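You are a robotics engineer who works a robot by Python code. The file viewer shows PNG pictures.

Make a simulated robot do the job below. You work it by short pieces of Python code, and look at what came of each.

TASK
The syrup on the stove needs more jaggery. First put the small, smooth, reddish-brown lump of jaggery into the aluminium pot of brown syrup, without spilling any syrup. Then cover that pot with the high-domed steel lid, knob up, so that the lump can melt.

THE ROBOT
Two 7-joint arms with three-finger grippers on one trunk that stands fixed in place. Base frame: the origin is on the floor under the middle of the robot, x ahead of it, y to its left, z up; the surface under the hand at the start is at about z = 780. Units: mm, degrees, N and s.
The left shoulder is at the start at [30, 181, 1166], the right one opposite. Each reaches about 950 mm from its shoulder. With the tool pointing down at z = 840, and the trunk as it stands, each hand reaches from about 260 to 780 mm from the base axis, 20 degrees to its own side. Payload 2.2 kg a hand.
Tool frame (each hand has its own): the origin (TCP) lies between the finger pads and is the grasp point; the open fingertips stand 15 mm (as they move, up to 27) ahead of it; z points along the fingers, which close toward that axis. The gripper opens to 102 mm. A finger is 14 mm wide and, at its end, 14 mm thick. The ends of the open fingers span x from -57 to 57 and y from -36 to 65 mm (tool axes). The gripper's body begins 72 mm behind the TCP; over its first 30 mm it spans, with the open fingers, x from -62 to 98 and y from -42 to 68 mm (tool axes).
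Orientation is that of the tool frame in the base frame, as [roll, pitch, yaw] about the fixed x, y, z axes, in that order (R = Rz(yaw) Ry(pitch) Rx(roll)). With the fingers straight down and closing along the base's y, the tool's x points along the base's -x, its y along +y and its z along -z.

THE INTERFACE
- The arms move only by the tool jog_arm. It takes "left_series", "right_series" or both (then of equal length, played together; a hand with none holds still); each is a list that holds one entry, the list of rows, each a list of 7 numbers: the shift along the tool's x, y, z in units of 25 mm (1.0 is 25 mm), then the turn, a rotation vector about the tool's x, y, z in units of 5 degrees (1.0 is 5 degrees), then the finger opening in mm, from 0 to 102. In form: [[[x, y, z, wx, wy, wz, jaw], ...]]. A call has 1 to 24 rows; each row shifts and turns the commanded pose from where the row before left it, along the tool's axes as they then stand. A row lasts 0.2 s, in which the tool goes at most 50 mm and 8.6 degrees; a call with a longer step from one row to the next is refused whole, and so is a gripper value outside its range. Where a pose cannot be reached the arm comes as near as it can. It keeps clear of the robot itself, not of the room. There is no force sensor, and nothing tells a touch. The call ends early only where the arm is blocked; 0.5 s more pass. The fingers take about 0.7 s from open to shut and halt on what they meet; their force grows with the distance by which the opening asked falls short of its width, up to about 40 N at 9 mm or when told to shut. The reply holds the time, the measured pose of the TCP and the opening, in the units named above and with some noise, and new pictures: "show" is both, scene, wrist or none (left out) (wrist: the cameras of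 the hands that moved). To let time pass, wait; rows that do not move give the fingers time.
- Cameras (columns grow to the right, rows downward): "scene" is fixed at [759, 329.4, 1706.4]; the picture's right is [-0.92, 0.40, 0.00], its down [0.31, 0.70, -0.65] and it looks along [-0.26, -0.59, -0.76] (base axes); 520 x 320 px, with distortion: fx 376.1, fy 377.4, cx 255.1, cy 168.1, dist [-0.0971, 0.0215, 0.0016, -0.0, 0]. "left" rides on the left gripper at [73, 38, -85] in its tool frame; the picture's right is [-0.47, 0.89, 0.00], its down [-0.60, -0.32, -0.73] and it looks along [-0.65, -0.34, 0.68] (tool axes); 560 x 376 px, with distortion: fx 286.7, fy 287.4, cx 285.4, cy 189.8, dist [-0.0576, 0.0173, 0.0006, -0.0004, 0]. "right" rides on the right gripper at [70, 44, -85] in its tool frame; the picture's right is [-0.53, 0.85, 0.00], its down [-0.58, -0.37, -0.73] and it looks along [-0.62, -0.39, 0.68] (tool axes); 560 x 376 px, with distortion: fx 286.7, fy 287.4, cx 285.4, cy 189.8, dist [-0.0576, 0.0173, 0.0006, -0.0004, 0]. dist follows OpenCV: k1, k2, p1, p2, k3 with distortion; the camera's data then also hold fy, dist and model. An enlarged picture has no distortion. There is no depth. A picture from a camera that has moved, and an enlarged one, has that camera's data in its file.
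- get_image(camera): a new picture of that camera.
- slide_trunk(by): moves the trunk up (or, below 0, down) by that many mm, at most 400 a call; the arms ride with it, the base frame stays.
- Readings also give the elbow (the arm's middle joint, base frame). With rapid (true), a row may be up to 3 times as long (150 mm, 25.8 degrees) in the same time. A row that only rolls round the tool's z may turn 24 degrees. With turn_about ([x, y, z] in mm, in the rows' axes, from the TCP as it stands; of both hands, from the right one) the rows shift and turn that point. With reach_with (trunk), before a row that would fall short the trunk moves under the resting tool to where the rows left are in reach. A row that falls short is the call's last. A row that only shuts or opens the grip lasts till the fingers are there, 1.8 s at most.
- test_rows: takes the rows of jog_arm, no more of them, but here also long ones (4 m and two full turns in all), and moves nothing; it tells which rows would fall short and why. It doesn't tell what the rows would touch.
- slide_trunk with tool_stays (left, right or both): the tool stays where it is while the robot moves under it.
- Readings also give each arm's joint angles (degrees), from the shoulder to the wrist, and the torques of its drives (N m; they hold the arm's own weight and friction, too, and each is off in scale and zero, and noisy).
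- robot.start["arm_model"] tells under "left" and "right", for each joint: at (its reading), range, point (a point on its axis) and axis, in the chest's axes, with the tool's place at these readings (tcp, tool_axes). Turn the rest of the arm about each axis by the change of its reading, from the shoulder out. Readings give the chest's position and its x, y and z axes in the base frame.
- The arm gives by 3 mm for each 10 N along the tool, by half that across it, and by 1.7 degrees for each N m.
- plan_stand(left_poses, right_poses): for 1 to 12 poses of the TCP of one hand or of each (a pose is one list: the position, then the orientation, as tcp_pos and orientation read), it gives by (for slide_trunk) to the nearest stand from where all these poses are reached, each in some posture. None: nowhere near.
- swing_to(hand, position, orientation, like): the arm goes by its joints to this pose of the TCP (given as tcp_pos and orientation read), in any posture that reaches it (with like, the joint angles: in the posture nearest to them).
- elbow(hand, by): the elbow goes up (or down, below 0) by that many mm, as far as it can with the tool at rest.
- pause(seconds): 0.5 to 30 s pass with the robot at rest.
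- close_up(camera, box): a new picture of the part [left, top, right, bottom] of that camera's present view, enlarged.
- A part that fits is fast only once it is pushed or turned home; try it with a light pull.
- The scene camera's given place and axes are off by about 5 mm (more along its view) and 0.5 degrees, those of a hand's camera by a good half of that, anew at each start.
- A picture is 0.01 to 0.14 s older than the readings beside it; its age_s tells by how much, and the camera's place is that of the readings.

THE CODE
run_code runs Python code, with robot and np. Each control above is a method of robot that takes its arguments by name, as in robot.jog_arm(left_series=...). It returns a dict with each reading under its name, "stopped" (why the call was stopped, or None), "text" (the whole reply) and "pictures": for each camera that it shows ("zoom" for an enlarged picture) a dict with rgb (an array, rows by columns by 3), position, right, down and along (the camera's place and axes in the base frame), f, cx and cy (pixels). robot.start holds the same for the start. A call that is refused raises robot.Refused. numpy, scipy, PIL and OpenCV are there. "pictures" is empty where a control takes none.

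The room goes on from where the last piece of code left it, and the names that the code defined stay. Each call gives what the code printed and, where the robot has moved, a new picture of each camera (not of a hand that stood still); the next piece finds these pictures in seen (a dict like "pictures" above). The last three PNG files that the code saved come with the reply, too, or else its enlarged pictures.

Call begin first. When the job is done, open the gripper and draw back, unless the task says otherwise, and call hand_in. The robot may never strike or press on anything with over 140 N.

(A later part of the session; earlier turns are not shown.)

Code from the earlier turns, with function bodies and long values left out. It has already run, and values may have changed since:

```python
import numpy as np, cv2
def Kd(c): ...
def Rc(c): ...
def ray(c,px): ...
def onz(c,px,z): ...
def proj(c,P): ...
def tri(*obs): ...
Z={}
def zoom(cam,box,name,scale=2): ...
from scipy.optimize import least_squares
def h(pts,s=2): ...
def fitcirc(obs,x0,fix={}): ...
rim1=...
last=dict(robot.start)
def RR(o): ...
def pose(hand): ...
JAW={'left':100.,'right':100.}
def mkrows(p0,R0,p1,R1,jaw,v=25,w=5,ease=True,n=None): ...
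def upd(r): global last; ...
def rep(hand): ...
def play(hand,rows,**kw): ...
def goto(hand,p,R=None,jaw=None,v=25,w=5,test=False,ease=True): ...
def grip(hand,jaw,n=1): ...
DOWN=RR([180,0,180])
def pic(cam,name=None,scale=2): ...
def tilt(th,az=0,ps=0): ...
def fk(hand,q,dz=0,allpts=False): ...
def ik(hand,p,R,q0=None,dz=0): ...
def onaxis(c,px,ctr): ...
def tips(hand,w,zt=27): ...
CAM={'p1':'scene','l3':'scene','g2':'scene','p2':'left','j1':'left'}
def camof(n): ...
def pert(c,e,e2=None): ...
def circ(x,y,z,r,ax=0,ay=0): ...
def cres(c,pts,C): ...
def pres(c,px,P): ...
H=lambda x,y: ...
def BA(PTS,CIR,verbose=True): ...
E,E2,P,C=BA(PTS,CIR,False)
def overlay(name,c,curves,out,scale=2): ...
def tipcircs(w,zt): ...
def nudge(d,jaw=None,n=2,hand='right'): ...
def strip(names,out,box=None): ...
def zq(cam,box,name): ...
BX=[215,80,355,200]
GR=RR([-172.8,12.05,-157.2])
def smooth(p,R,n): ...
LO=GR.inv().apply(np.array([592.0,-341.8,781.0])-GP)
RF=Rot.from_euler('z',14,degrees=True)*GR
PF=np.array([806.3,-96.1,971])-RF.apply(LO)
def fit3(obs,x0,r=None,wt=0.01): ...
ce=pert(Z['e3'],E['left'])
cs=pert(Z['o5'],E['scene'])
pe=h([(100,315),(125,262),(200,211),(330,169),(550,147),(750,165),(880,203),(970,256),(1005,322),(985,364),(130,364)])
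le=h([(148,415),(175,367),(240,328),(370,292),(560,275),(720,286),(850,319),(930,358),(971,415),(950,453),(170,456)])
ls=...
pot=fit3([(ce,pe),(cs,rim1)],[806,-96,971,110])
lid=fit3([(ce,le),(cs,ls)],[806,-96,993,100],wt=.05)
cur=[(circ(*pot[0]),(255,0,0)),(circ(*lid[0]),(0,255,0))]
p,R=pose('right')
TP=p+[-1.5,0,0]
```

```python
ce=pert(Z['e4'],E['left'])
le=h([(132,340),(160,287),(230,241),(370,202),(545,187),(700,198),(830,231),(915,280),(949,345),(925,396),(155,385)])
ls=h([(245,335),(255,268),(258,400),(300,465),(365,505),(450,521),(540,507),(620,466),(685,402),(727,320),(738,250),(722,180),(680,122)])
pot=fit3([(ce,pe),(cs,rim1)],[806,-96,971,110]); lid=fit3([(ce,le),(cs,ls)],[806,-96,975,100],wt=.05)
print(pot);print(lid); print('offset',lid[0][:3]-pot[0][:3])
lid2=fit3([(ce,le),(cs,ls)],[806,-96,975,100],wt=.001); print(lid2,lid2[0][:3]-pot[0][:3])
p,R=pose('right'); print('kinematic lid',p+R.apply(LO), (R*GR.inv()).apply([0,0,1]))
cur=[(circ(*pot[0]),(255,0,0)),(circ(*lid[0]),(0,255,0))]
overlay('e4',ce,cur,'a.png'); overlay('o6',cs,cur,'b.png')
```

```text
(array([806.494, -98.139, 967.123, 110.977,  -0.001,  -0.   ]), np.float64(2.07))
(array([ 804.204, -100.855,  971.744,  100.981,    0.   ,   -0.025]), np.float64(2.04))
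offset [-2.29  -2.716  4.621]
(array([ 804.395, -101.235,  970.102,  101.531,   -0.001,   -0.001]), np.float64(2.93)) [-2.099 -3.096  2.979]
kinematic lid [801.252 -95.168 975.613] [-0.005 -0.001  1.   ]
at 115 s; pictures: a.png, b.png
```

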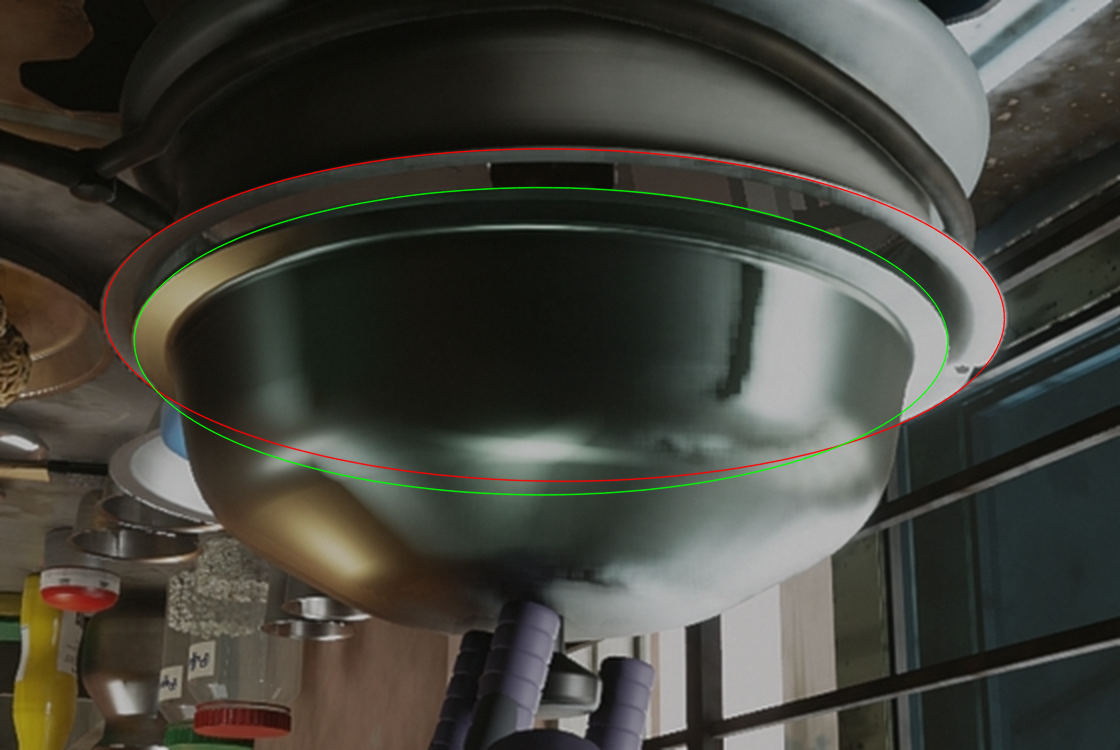

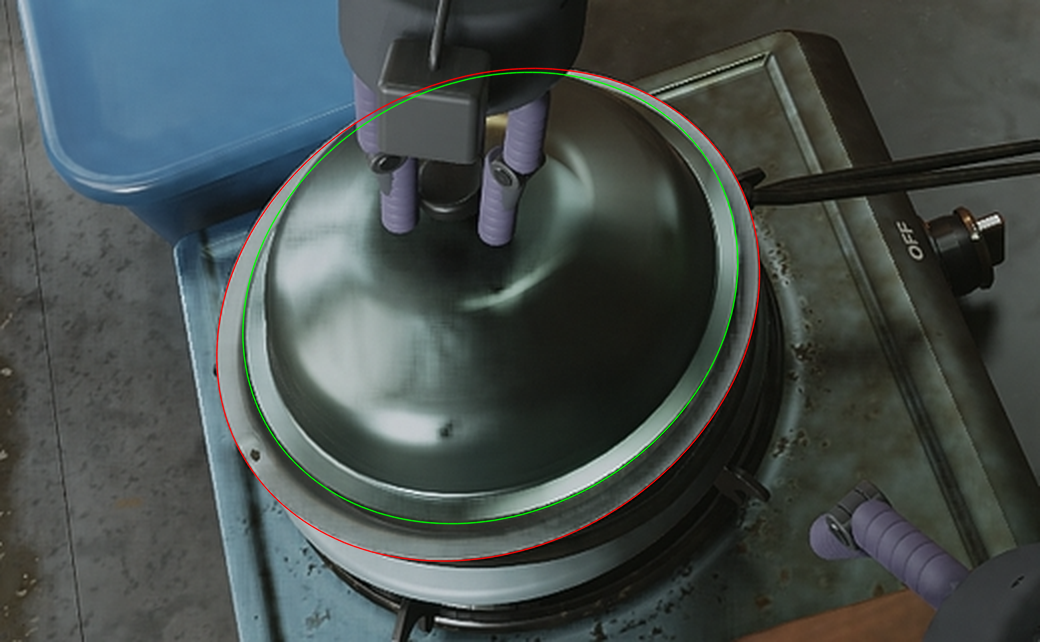

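```python
nudge([2.8,1.7,-1],n=4)
nudge([0,0,-4],n=4)
upd(robot.pause(seconds=.6)); rep('right'); print(last['right_joint torques'])
zoom('left',[185,100,380,230],'e5'); CAM['e5']='left'
zoom('scene',[95,200,235,320],'o7'); CAM['o7']='scene'
```

```text
right [803.2, -93.6, 1069.7] [-172.7, 12.3, -143.0] grip 25.5 q [-6.6, 75.2, 4.3, 25.2, -21.9, 64.0, -24.3] elb [400.1, -153.4, 1332.7]
right [803.2, -92.7, 1066.5] [-172.8, 12.5, -143.1] grip 25.5 q [-6.6, 75.0, 4.7, 25.5, -21.8, 63.4, -24.2] elb [398.8, -155.1, 1332.3]
right [803.2, -92.8, 1066.3] [-172.8, 12.5, -143.1] grip 25.5 q [-6.6, 75.0, 4.8, 25.5, -21.7, 63.3, -24.2] elb [398.8, -155.1, 1332.3]
[-9.51, -28.46, -16.81, -7.56, -0.05, -0.61, -0.04]
at 118 s; pictures: scene, right, e5.png, o7.png
```

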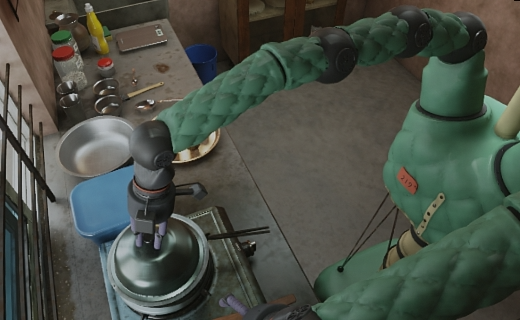

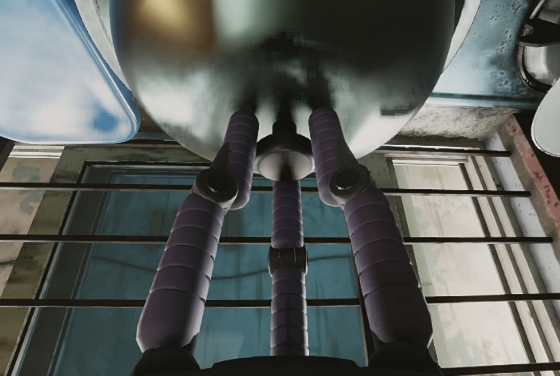

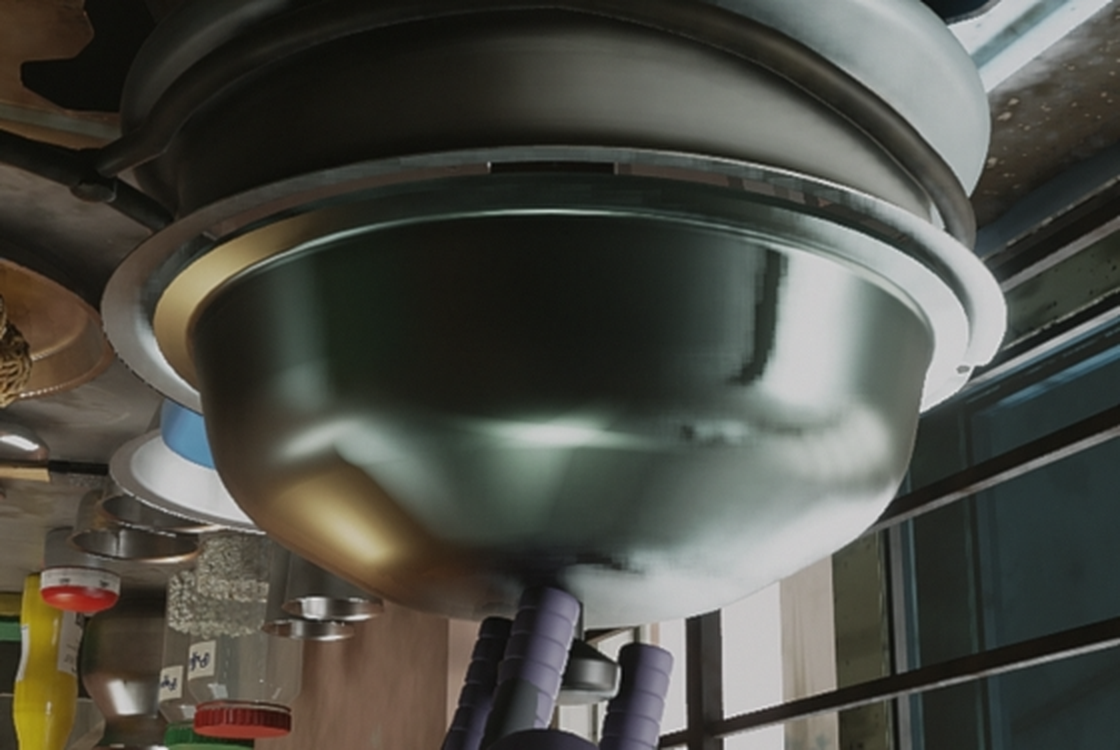

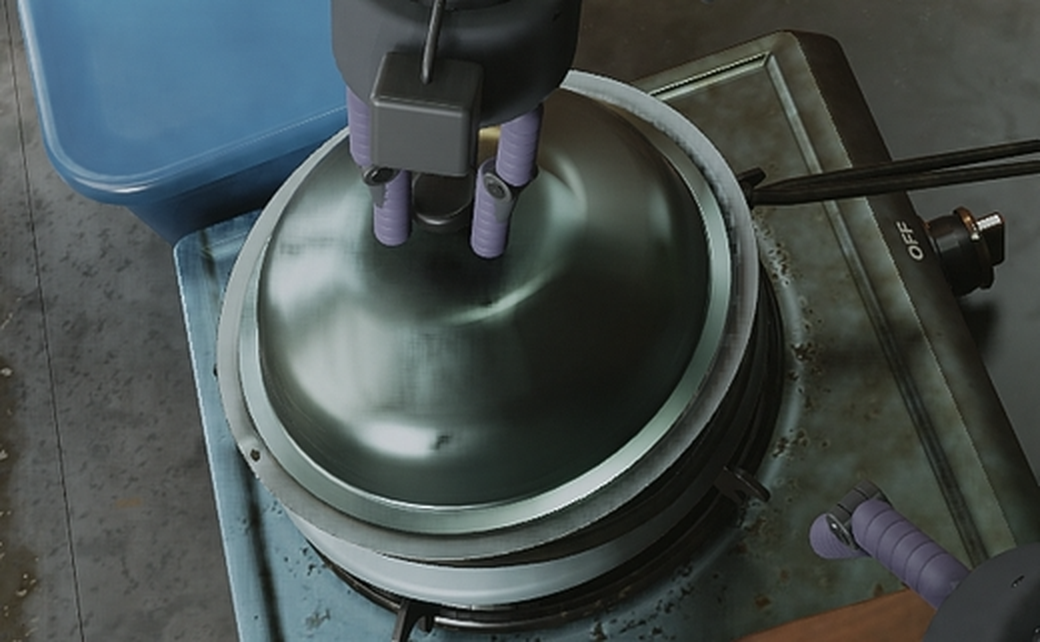

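```python
nudge([-0.8,-0.5,-3.5],n=4)
upd(robot.pause(seconds=.6)); rep('right'); print(last['right_joint torques'])
zoom('left',[185,100,380,230],'e6'); CAM['e6']='left'
zoom('scene',[95,200,235,320],'o8'); CAM['o8']='scene'
zq('right',BX,'n1'); strip(['n0','n1'],'a.png')
```

```text
right [802.9, -94.2, 1065.9] [-172.7, 13.0, -143.2] grip 25.5 q [-6.4, 74.2, 5.5, 26.2, -21.6, 62.4, -24.1] elb [397.3, -158.1, 1331.7]
right [802.7, -94.4, 1065.7] [-172.7, 13.0, -143.2] grip 25.5 q [-6.4, 74.2, 5.5, 26.2, -21.6, 62.4, -24.1] elb [401.4, -157.7, 1333.7]
[-7.47, -23.95, -14.37, -5.77, -0.33, -0.33, -0.08]
at 119 s; pictures: scene, e6.png, o8.png, a.png
```

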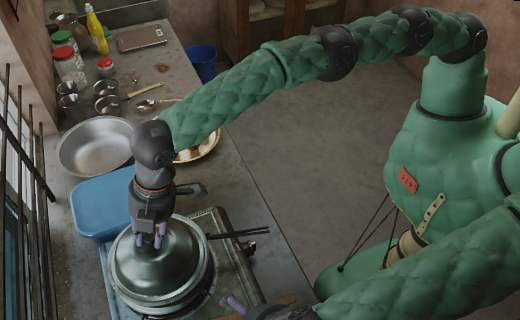

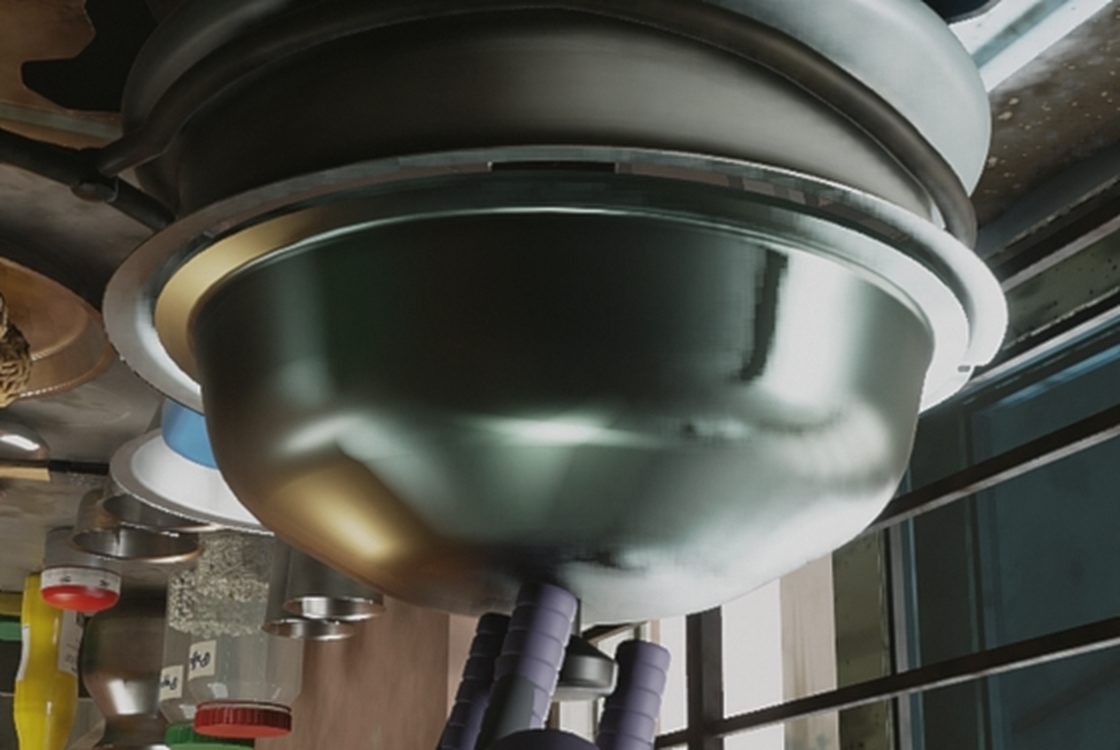

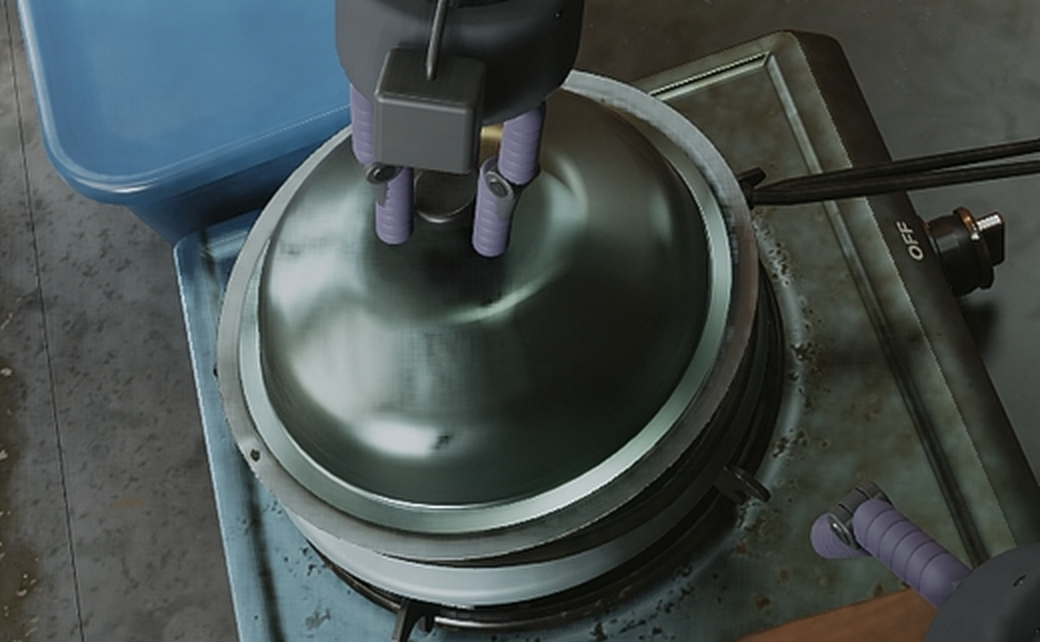

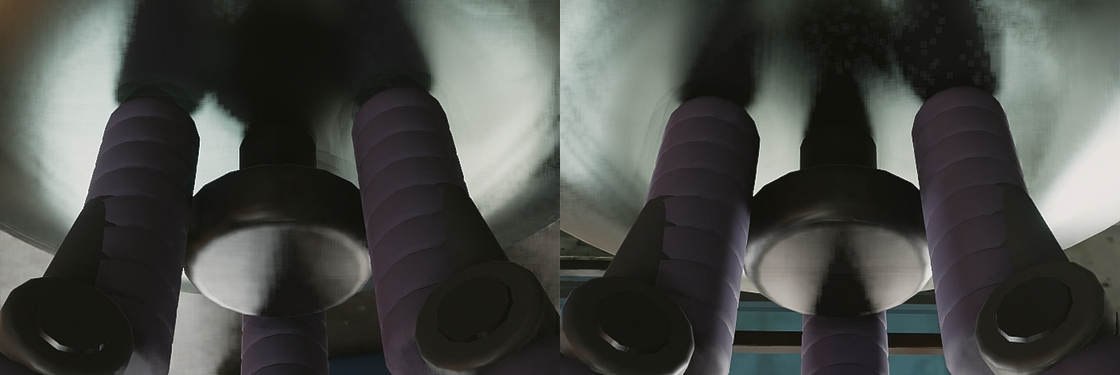

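```python
nudge([0,0,2],n=2)
JAW['right']=40.
play('right',[[0,0,0,0,0,0,j] for j in (27,31,35,40,40,40)]); rep('right')
p,R=pose('right')
goto('right',p+R.apply([0,0,-40]),R,v=8)
zoom('left',[185,100,380,230],'e7'); CAM['e7']='left'
zoom('scene',[95,200,235,320],'o9'); CAM['o9']='scene'
```

```text
right [802.7, -94.4, 1065.7] [-172.7, 13.0, -143.2] grip 25.5 q [-6.4, 73.8, 5.7, 26.5, -21.7, 62.2, -24.0] elb [395.8, -159.5, 1334.3]
right [802.5, -95.3, 1066.4] [-172.8, 12.3, -143.2] grip 37.4 q [-6.5, 74.4, 5.2, 26.0, -22.0, 63.1, -23.9] elb [400.4, -158.6, 1331.8]
right [790.7, -96.1, 1103.8] [-172.6, 12.2, -143.0] grip 37.4 q [-7.7, 66.8, 8.2, 31.4, -22.5, 62.9, -22.5] elb [388.7, -164.3, 1370.3]
at 124 s; pictures: scene, right, e7.png, o9.png
```

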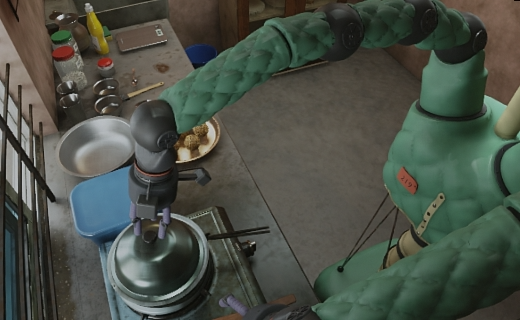

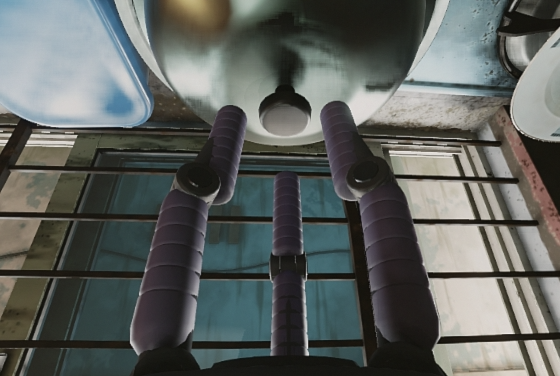

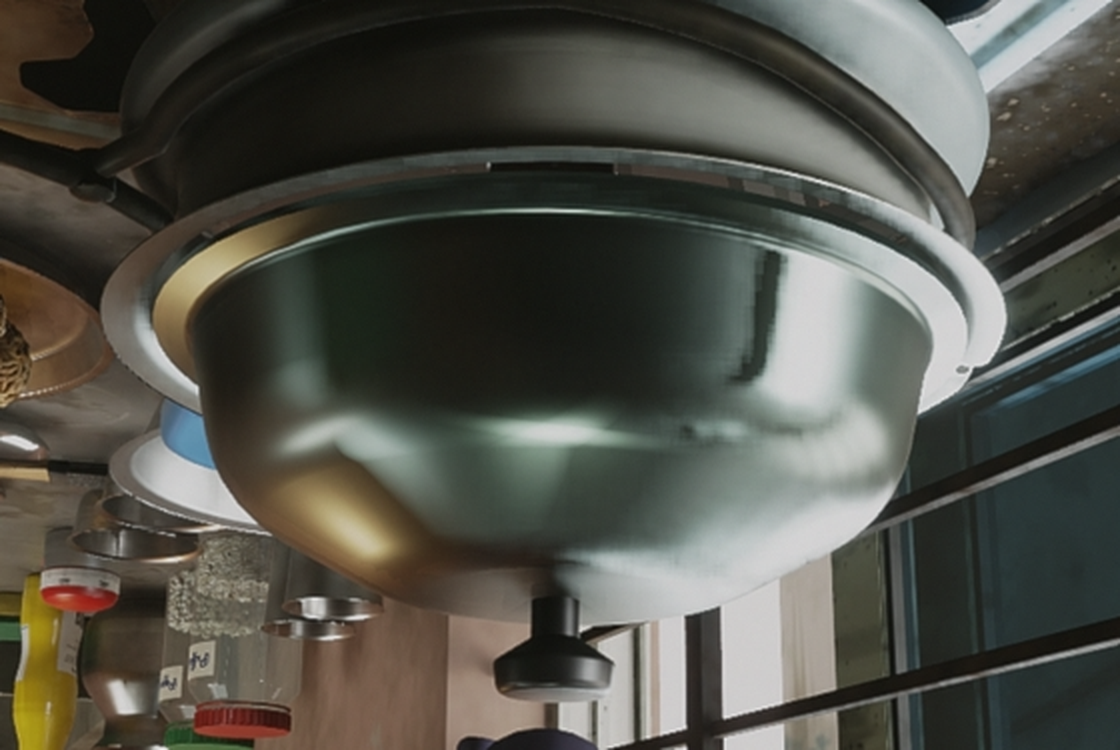

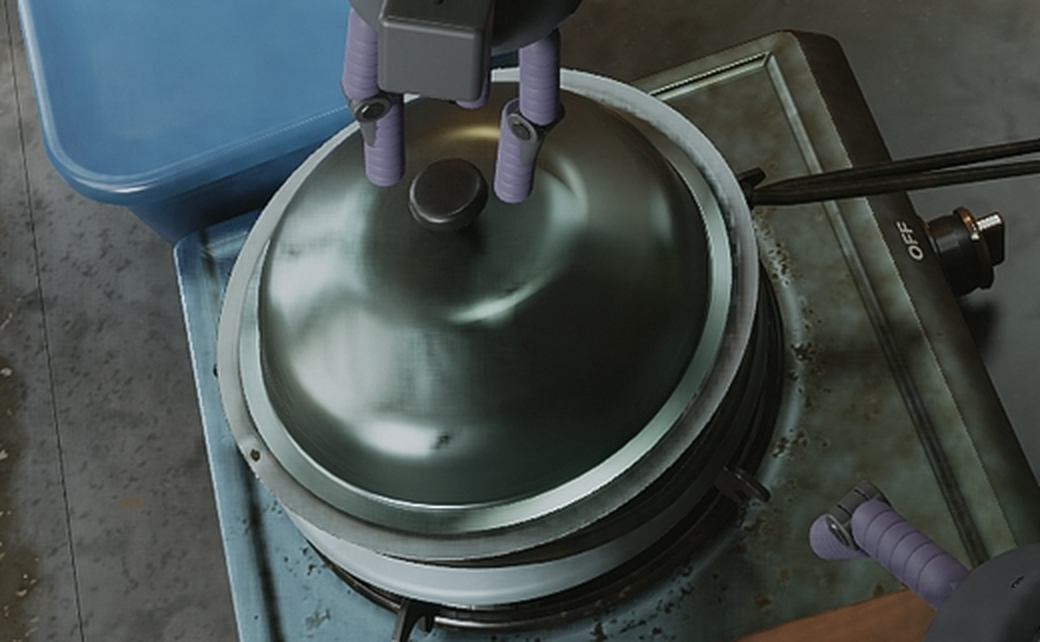

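```python
goto('right',[700,-120,1150],tilt(18,6,30),v=20)
goto('right',[590,-200,1070],tilt(28,22,30),jaw=100,v=25)
c=pic('right'); px=proj(c,[[806,-96,990]])[0]; print(px)
zoom('right',[px[0]-115,max(0,px[1]-80),px[0]+115,max(0,px[1]-80)+154],'f1')
zoom('scene',[95,200,235,320],'f2'); CAM['f2']='scene'
```

```text
right [700.2, -120.3, 1147.8] [-171.2, 15.7, -142.8] grip 37.4 q [-7.9, 33.6, 26.1, 61.5, -27.3, 45.8, -14.3] elb [311.9, -219.2, 1491.5]
right [590.9, -199.7, 1072.1] [-164.7, 23.6, -124.7] grip 98.1 q [6.5, 13.9, 37.1, 90.6, -25.2, 12.5, -39.8] elb [243.0, -297.8, 1517.9]
[303.146 172.415]
at 129 s; pictures: scene, right, f1.png, f2.png
```

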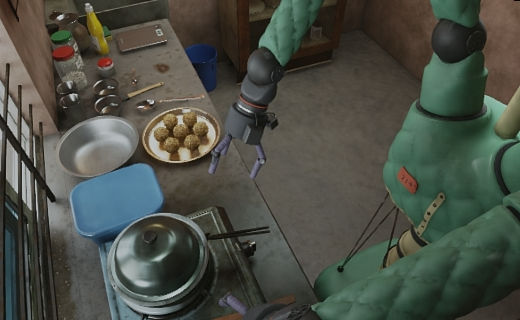

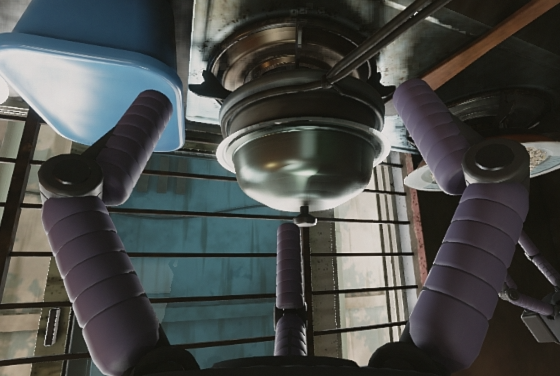

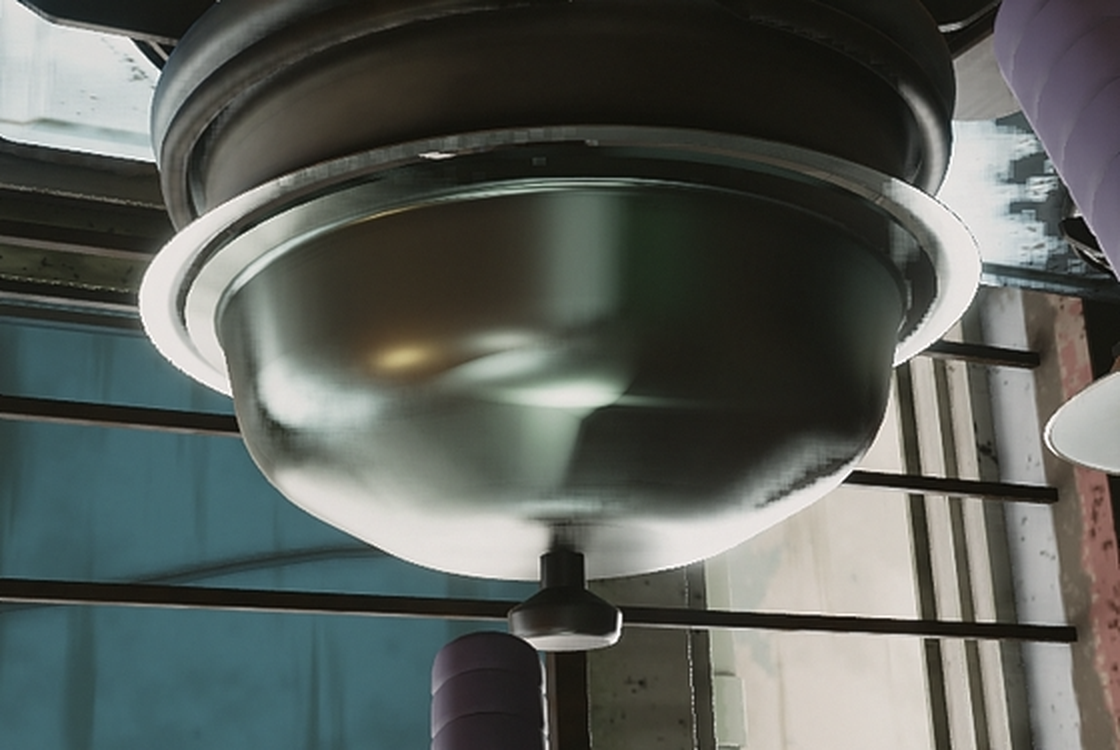

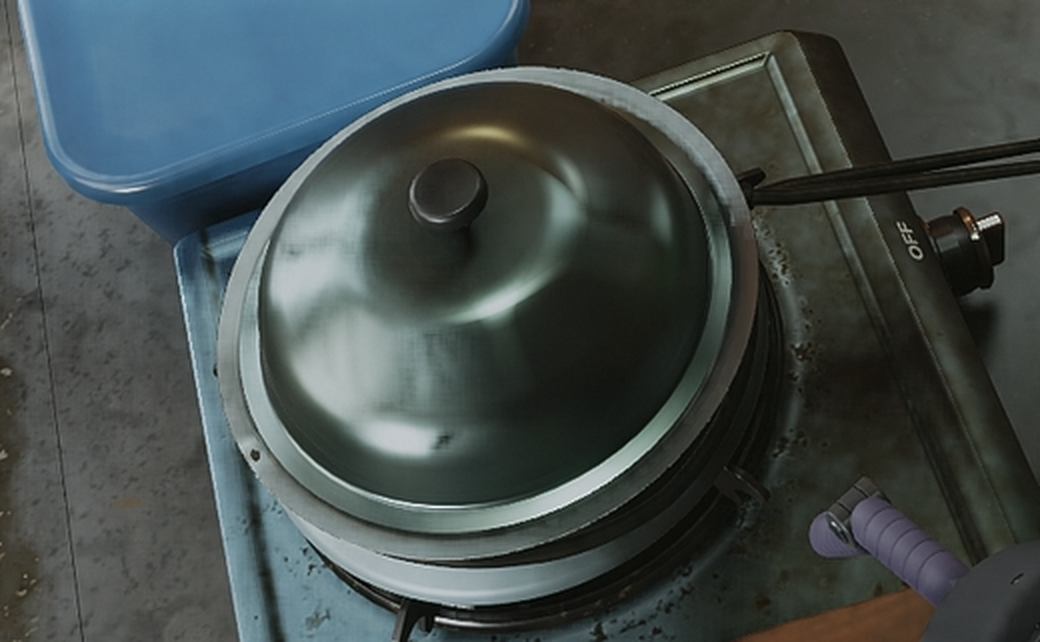

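```python
ce=pert(Z['e7'],E['left']); cf=pert(Z['f1'],E['right'])
pf=h([(138,300),(165,243),(250,188),(400,143),(560,124),(720,131),(860,163),(950,208),(982,270),(945,332),(175,365)])
lf=h([(184,310),(215,252),(290,205),(430,163),(560,148),(700,155),(830,187),(905,226),(937,275),(915,330),(205,357)])
le=h([(152,320),(180,268),(250,222),(390,183),(560,171),(720,182),(850,215),(935,264),(968,327),(945,380),(175,370)])
ls=h([(237,345),(247,280),(250,410),(292,475),(357,516),(442,533),(532,519),(612,478),(677,414),(720,332),(731,262),(715,192)])
pot=fit3([(ce,pe),(cs,rim1),(cf,pf)],[806,-96,971,110],wt=.05); lid=fit3([(ce,le),(cs,ls),(cf,lf)],[806,-96,972,100],wt=.05)
print(pot,lid,'offset',lid[0][:3]-pot[0][:3],'tilt deg',np.degrees(lid[0][4:]-pot[0][4:]))
goto('right',[480,-330,1200],DOWN,v=25)
goto('left',[600,220,1200],tilt(15,-66,45),v=25)
goto('left',[430,300,1230],DOWN,v=25)
upd(robot.pause(seconds=2))
pic('scene','fin')
zoom('scene',[80,150,320,320],'f3')
```

```text
(array([806.156, -96.351, 969.735, 110.555,  -0.005,  -0.014]), np.float64(5.33)) (array([807.588, -95.624, 969.577, 100.323,   0.   ,  -0.017]), np.float64(5.73)) offset [ 1.432  0.727 -0.158] tilt deg [ 0.286 -0.172]
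right [478.9, -332.7, 1197.2] [179.6, 0.1, 179.9] grip 98.1 q [11.4, 1.2, 29.0, 88.4, -22.7, 59.1, 0.1] elb [158.1, -319.1, 1569.6]
left [600.1, 220.9, 1199.4] [-169.0, 10.5, 160.0] grip 99.7 q [4.0, 25.4, 9.6, 82.5, -6.7, 56.1, -22.7] elb [248.0, 299.7, 1548.2]
left [427.8, 297.8, 1230.7] [180.0, 0.2, 179.8] grip 99.7 q [6.6, -0.3, 13.8, 107.2, -23.4, 58.8, 5.4] elb [109.1, 314.4, 1609.1]
at 141 s; pictures: scene, right, left, fin.png, f3.png
```

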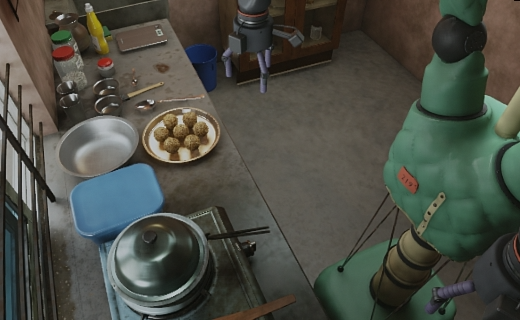

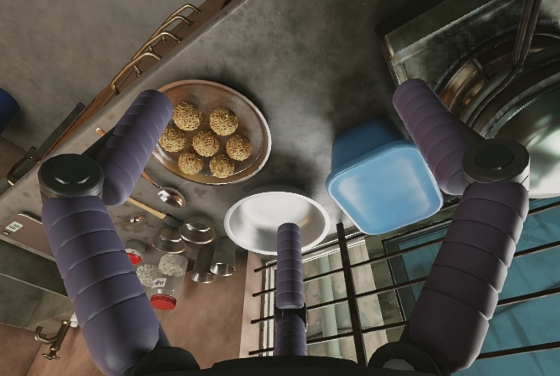

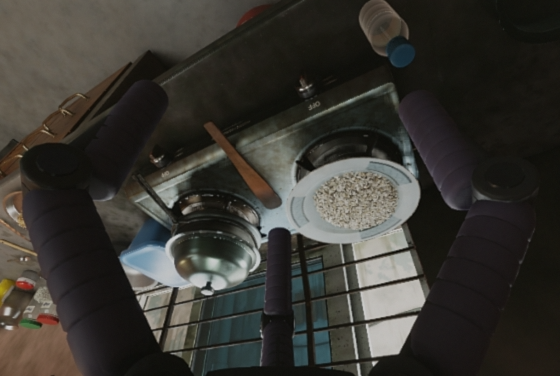

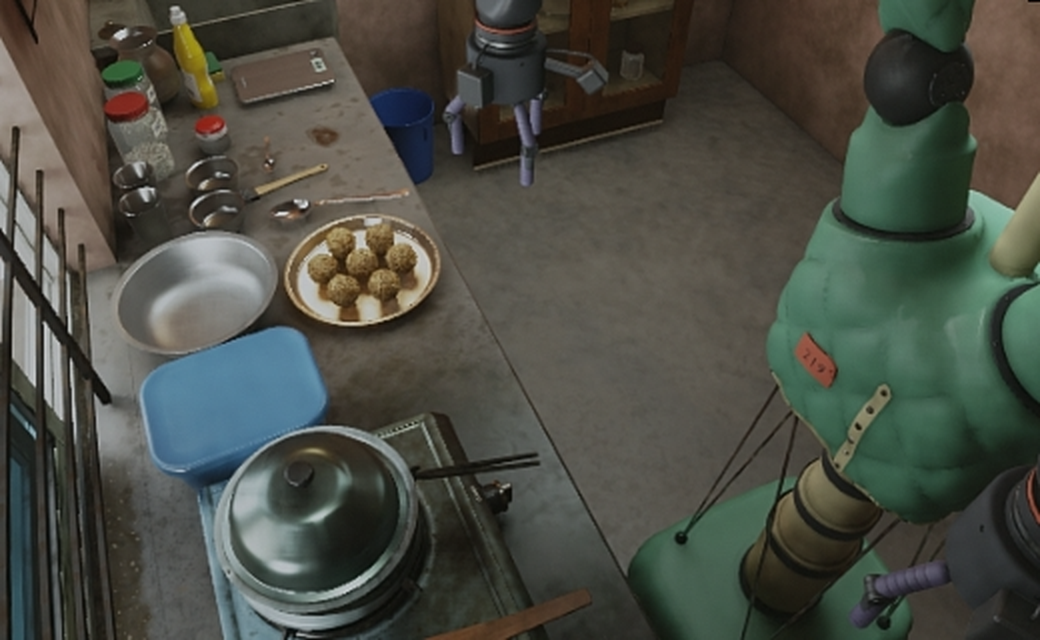

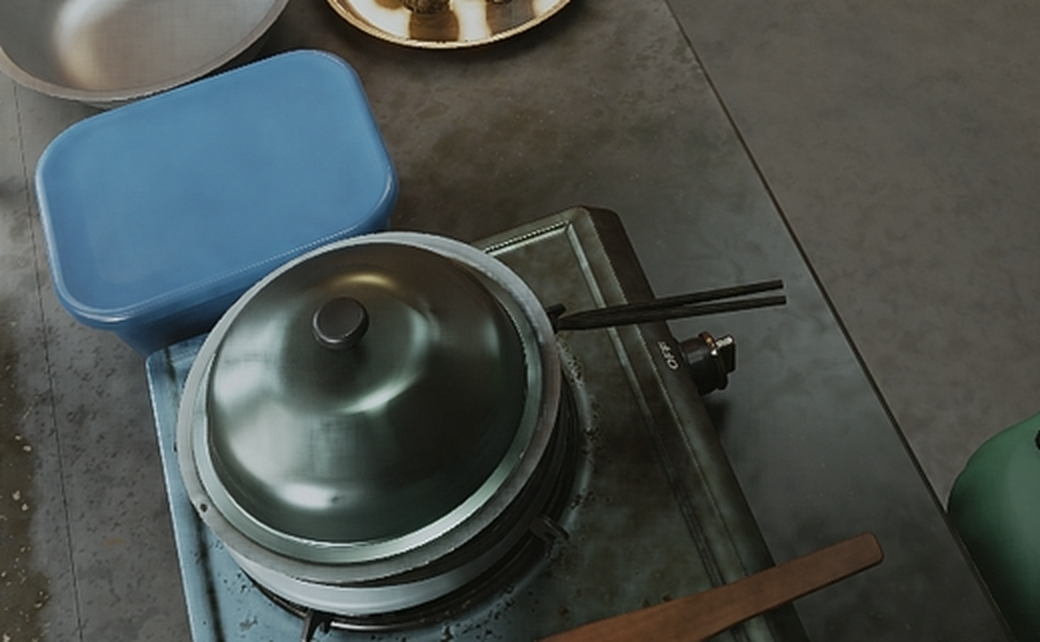

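Request:
hand_in()

```text
Handed in.
```

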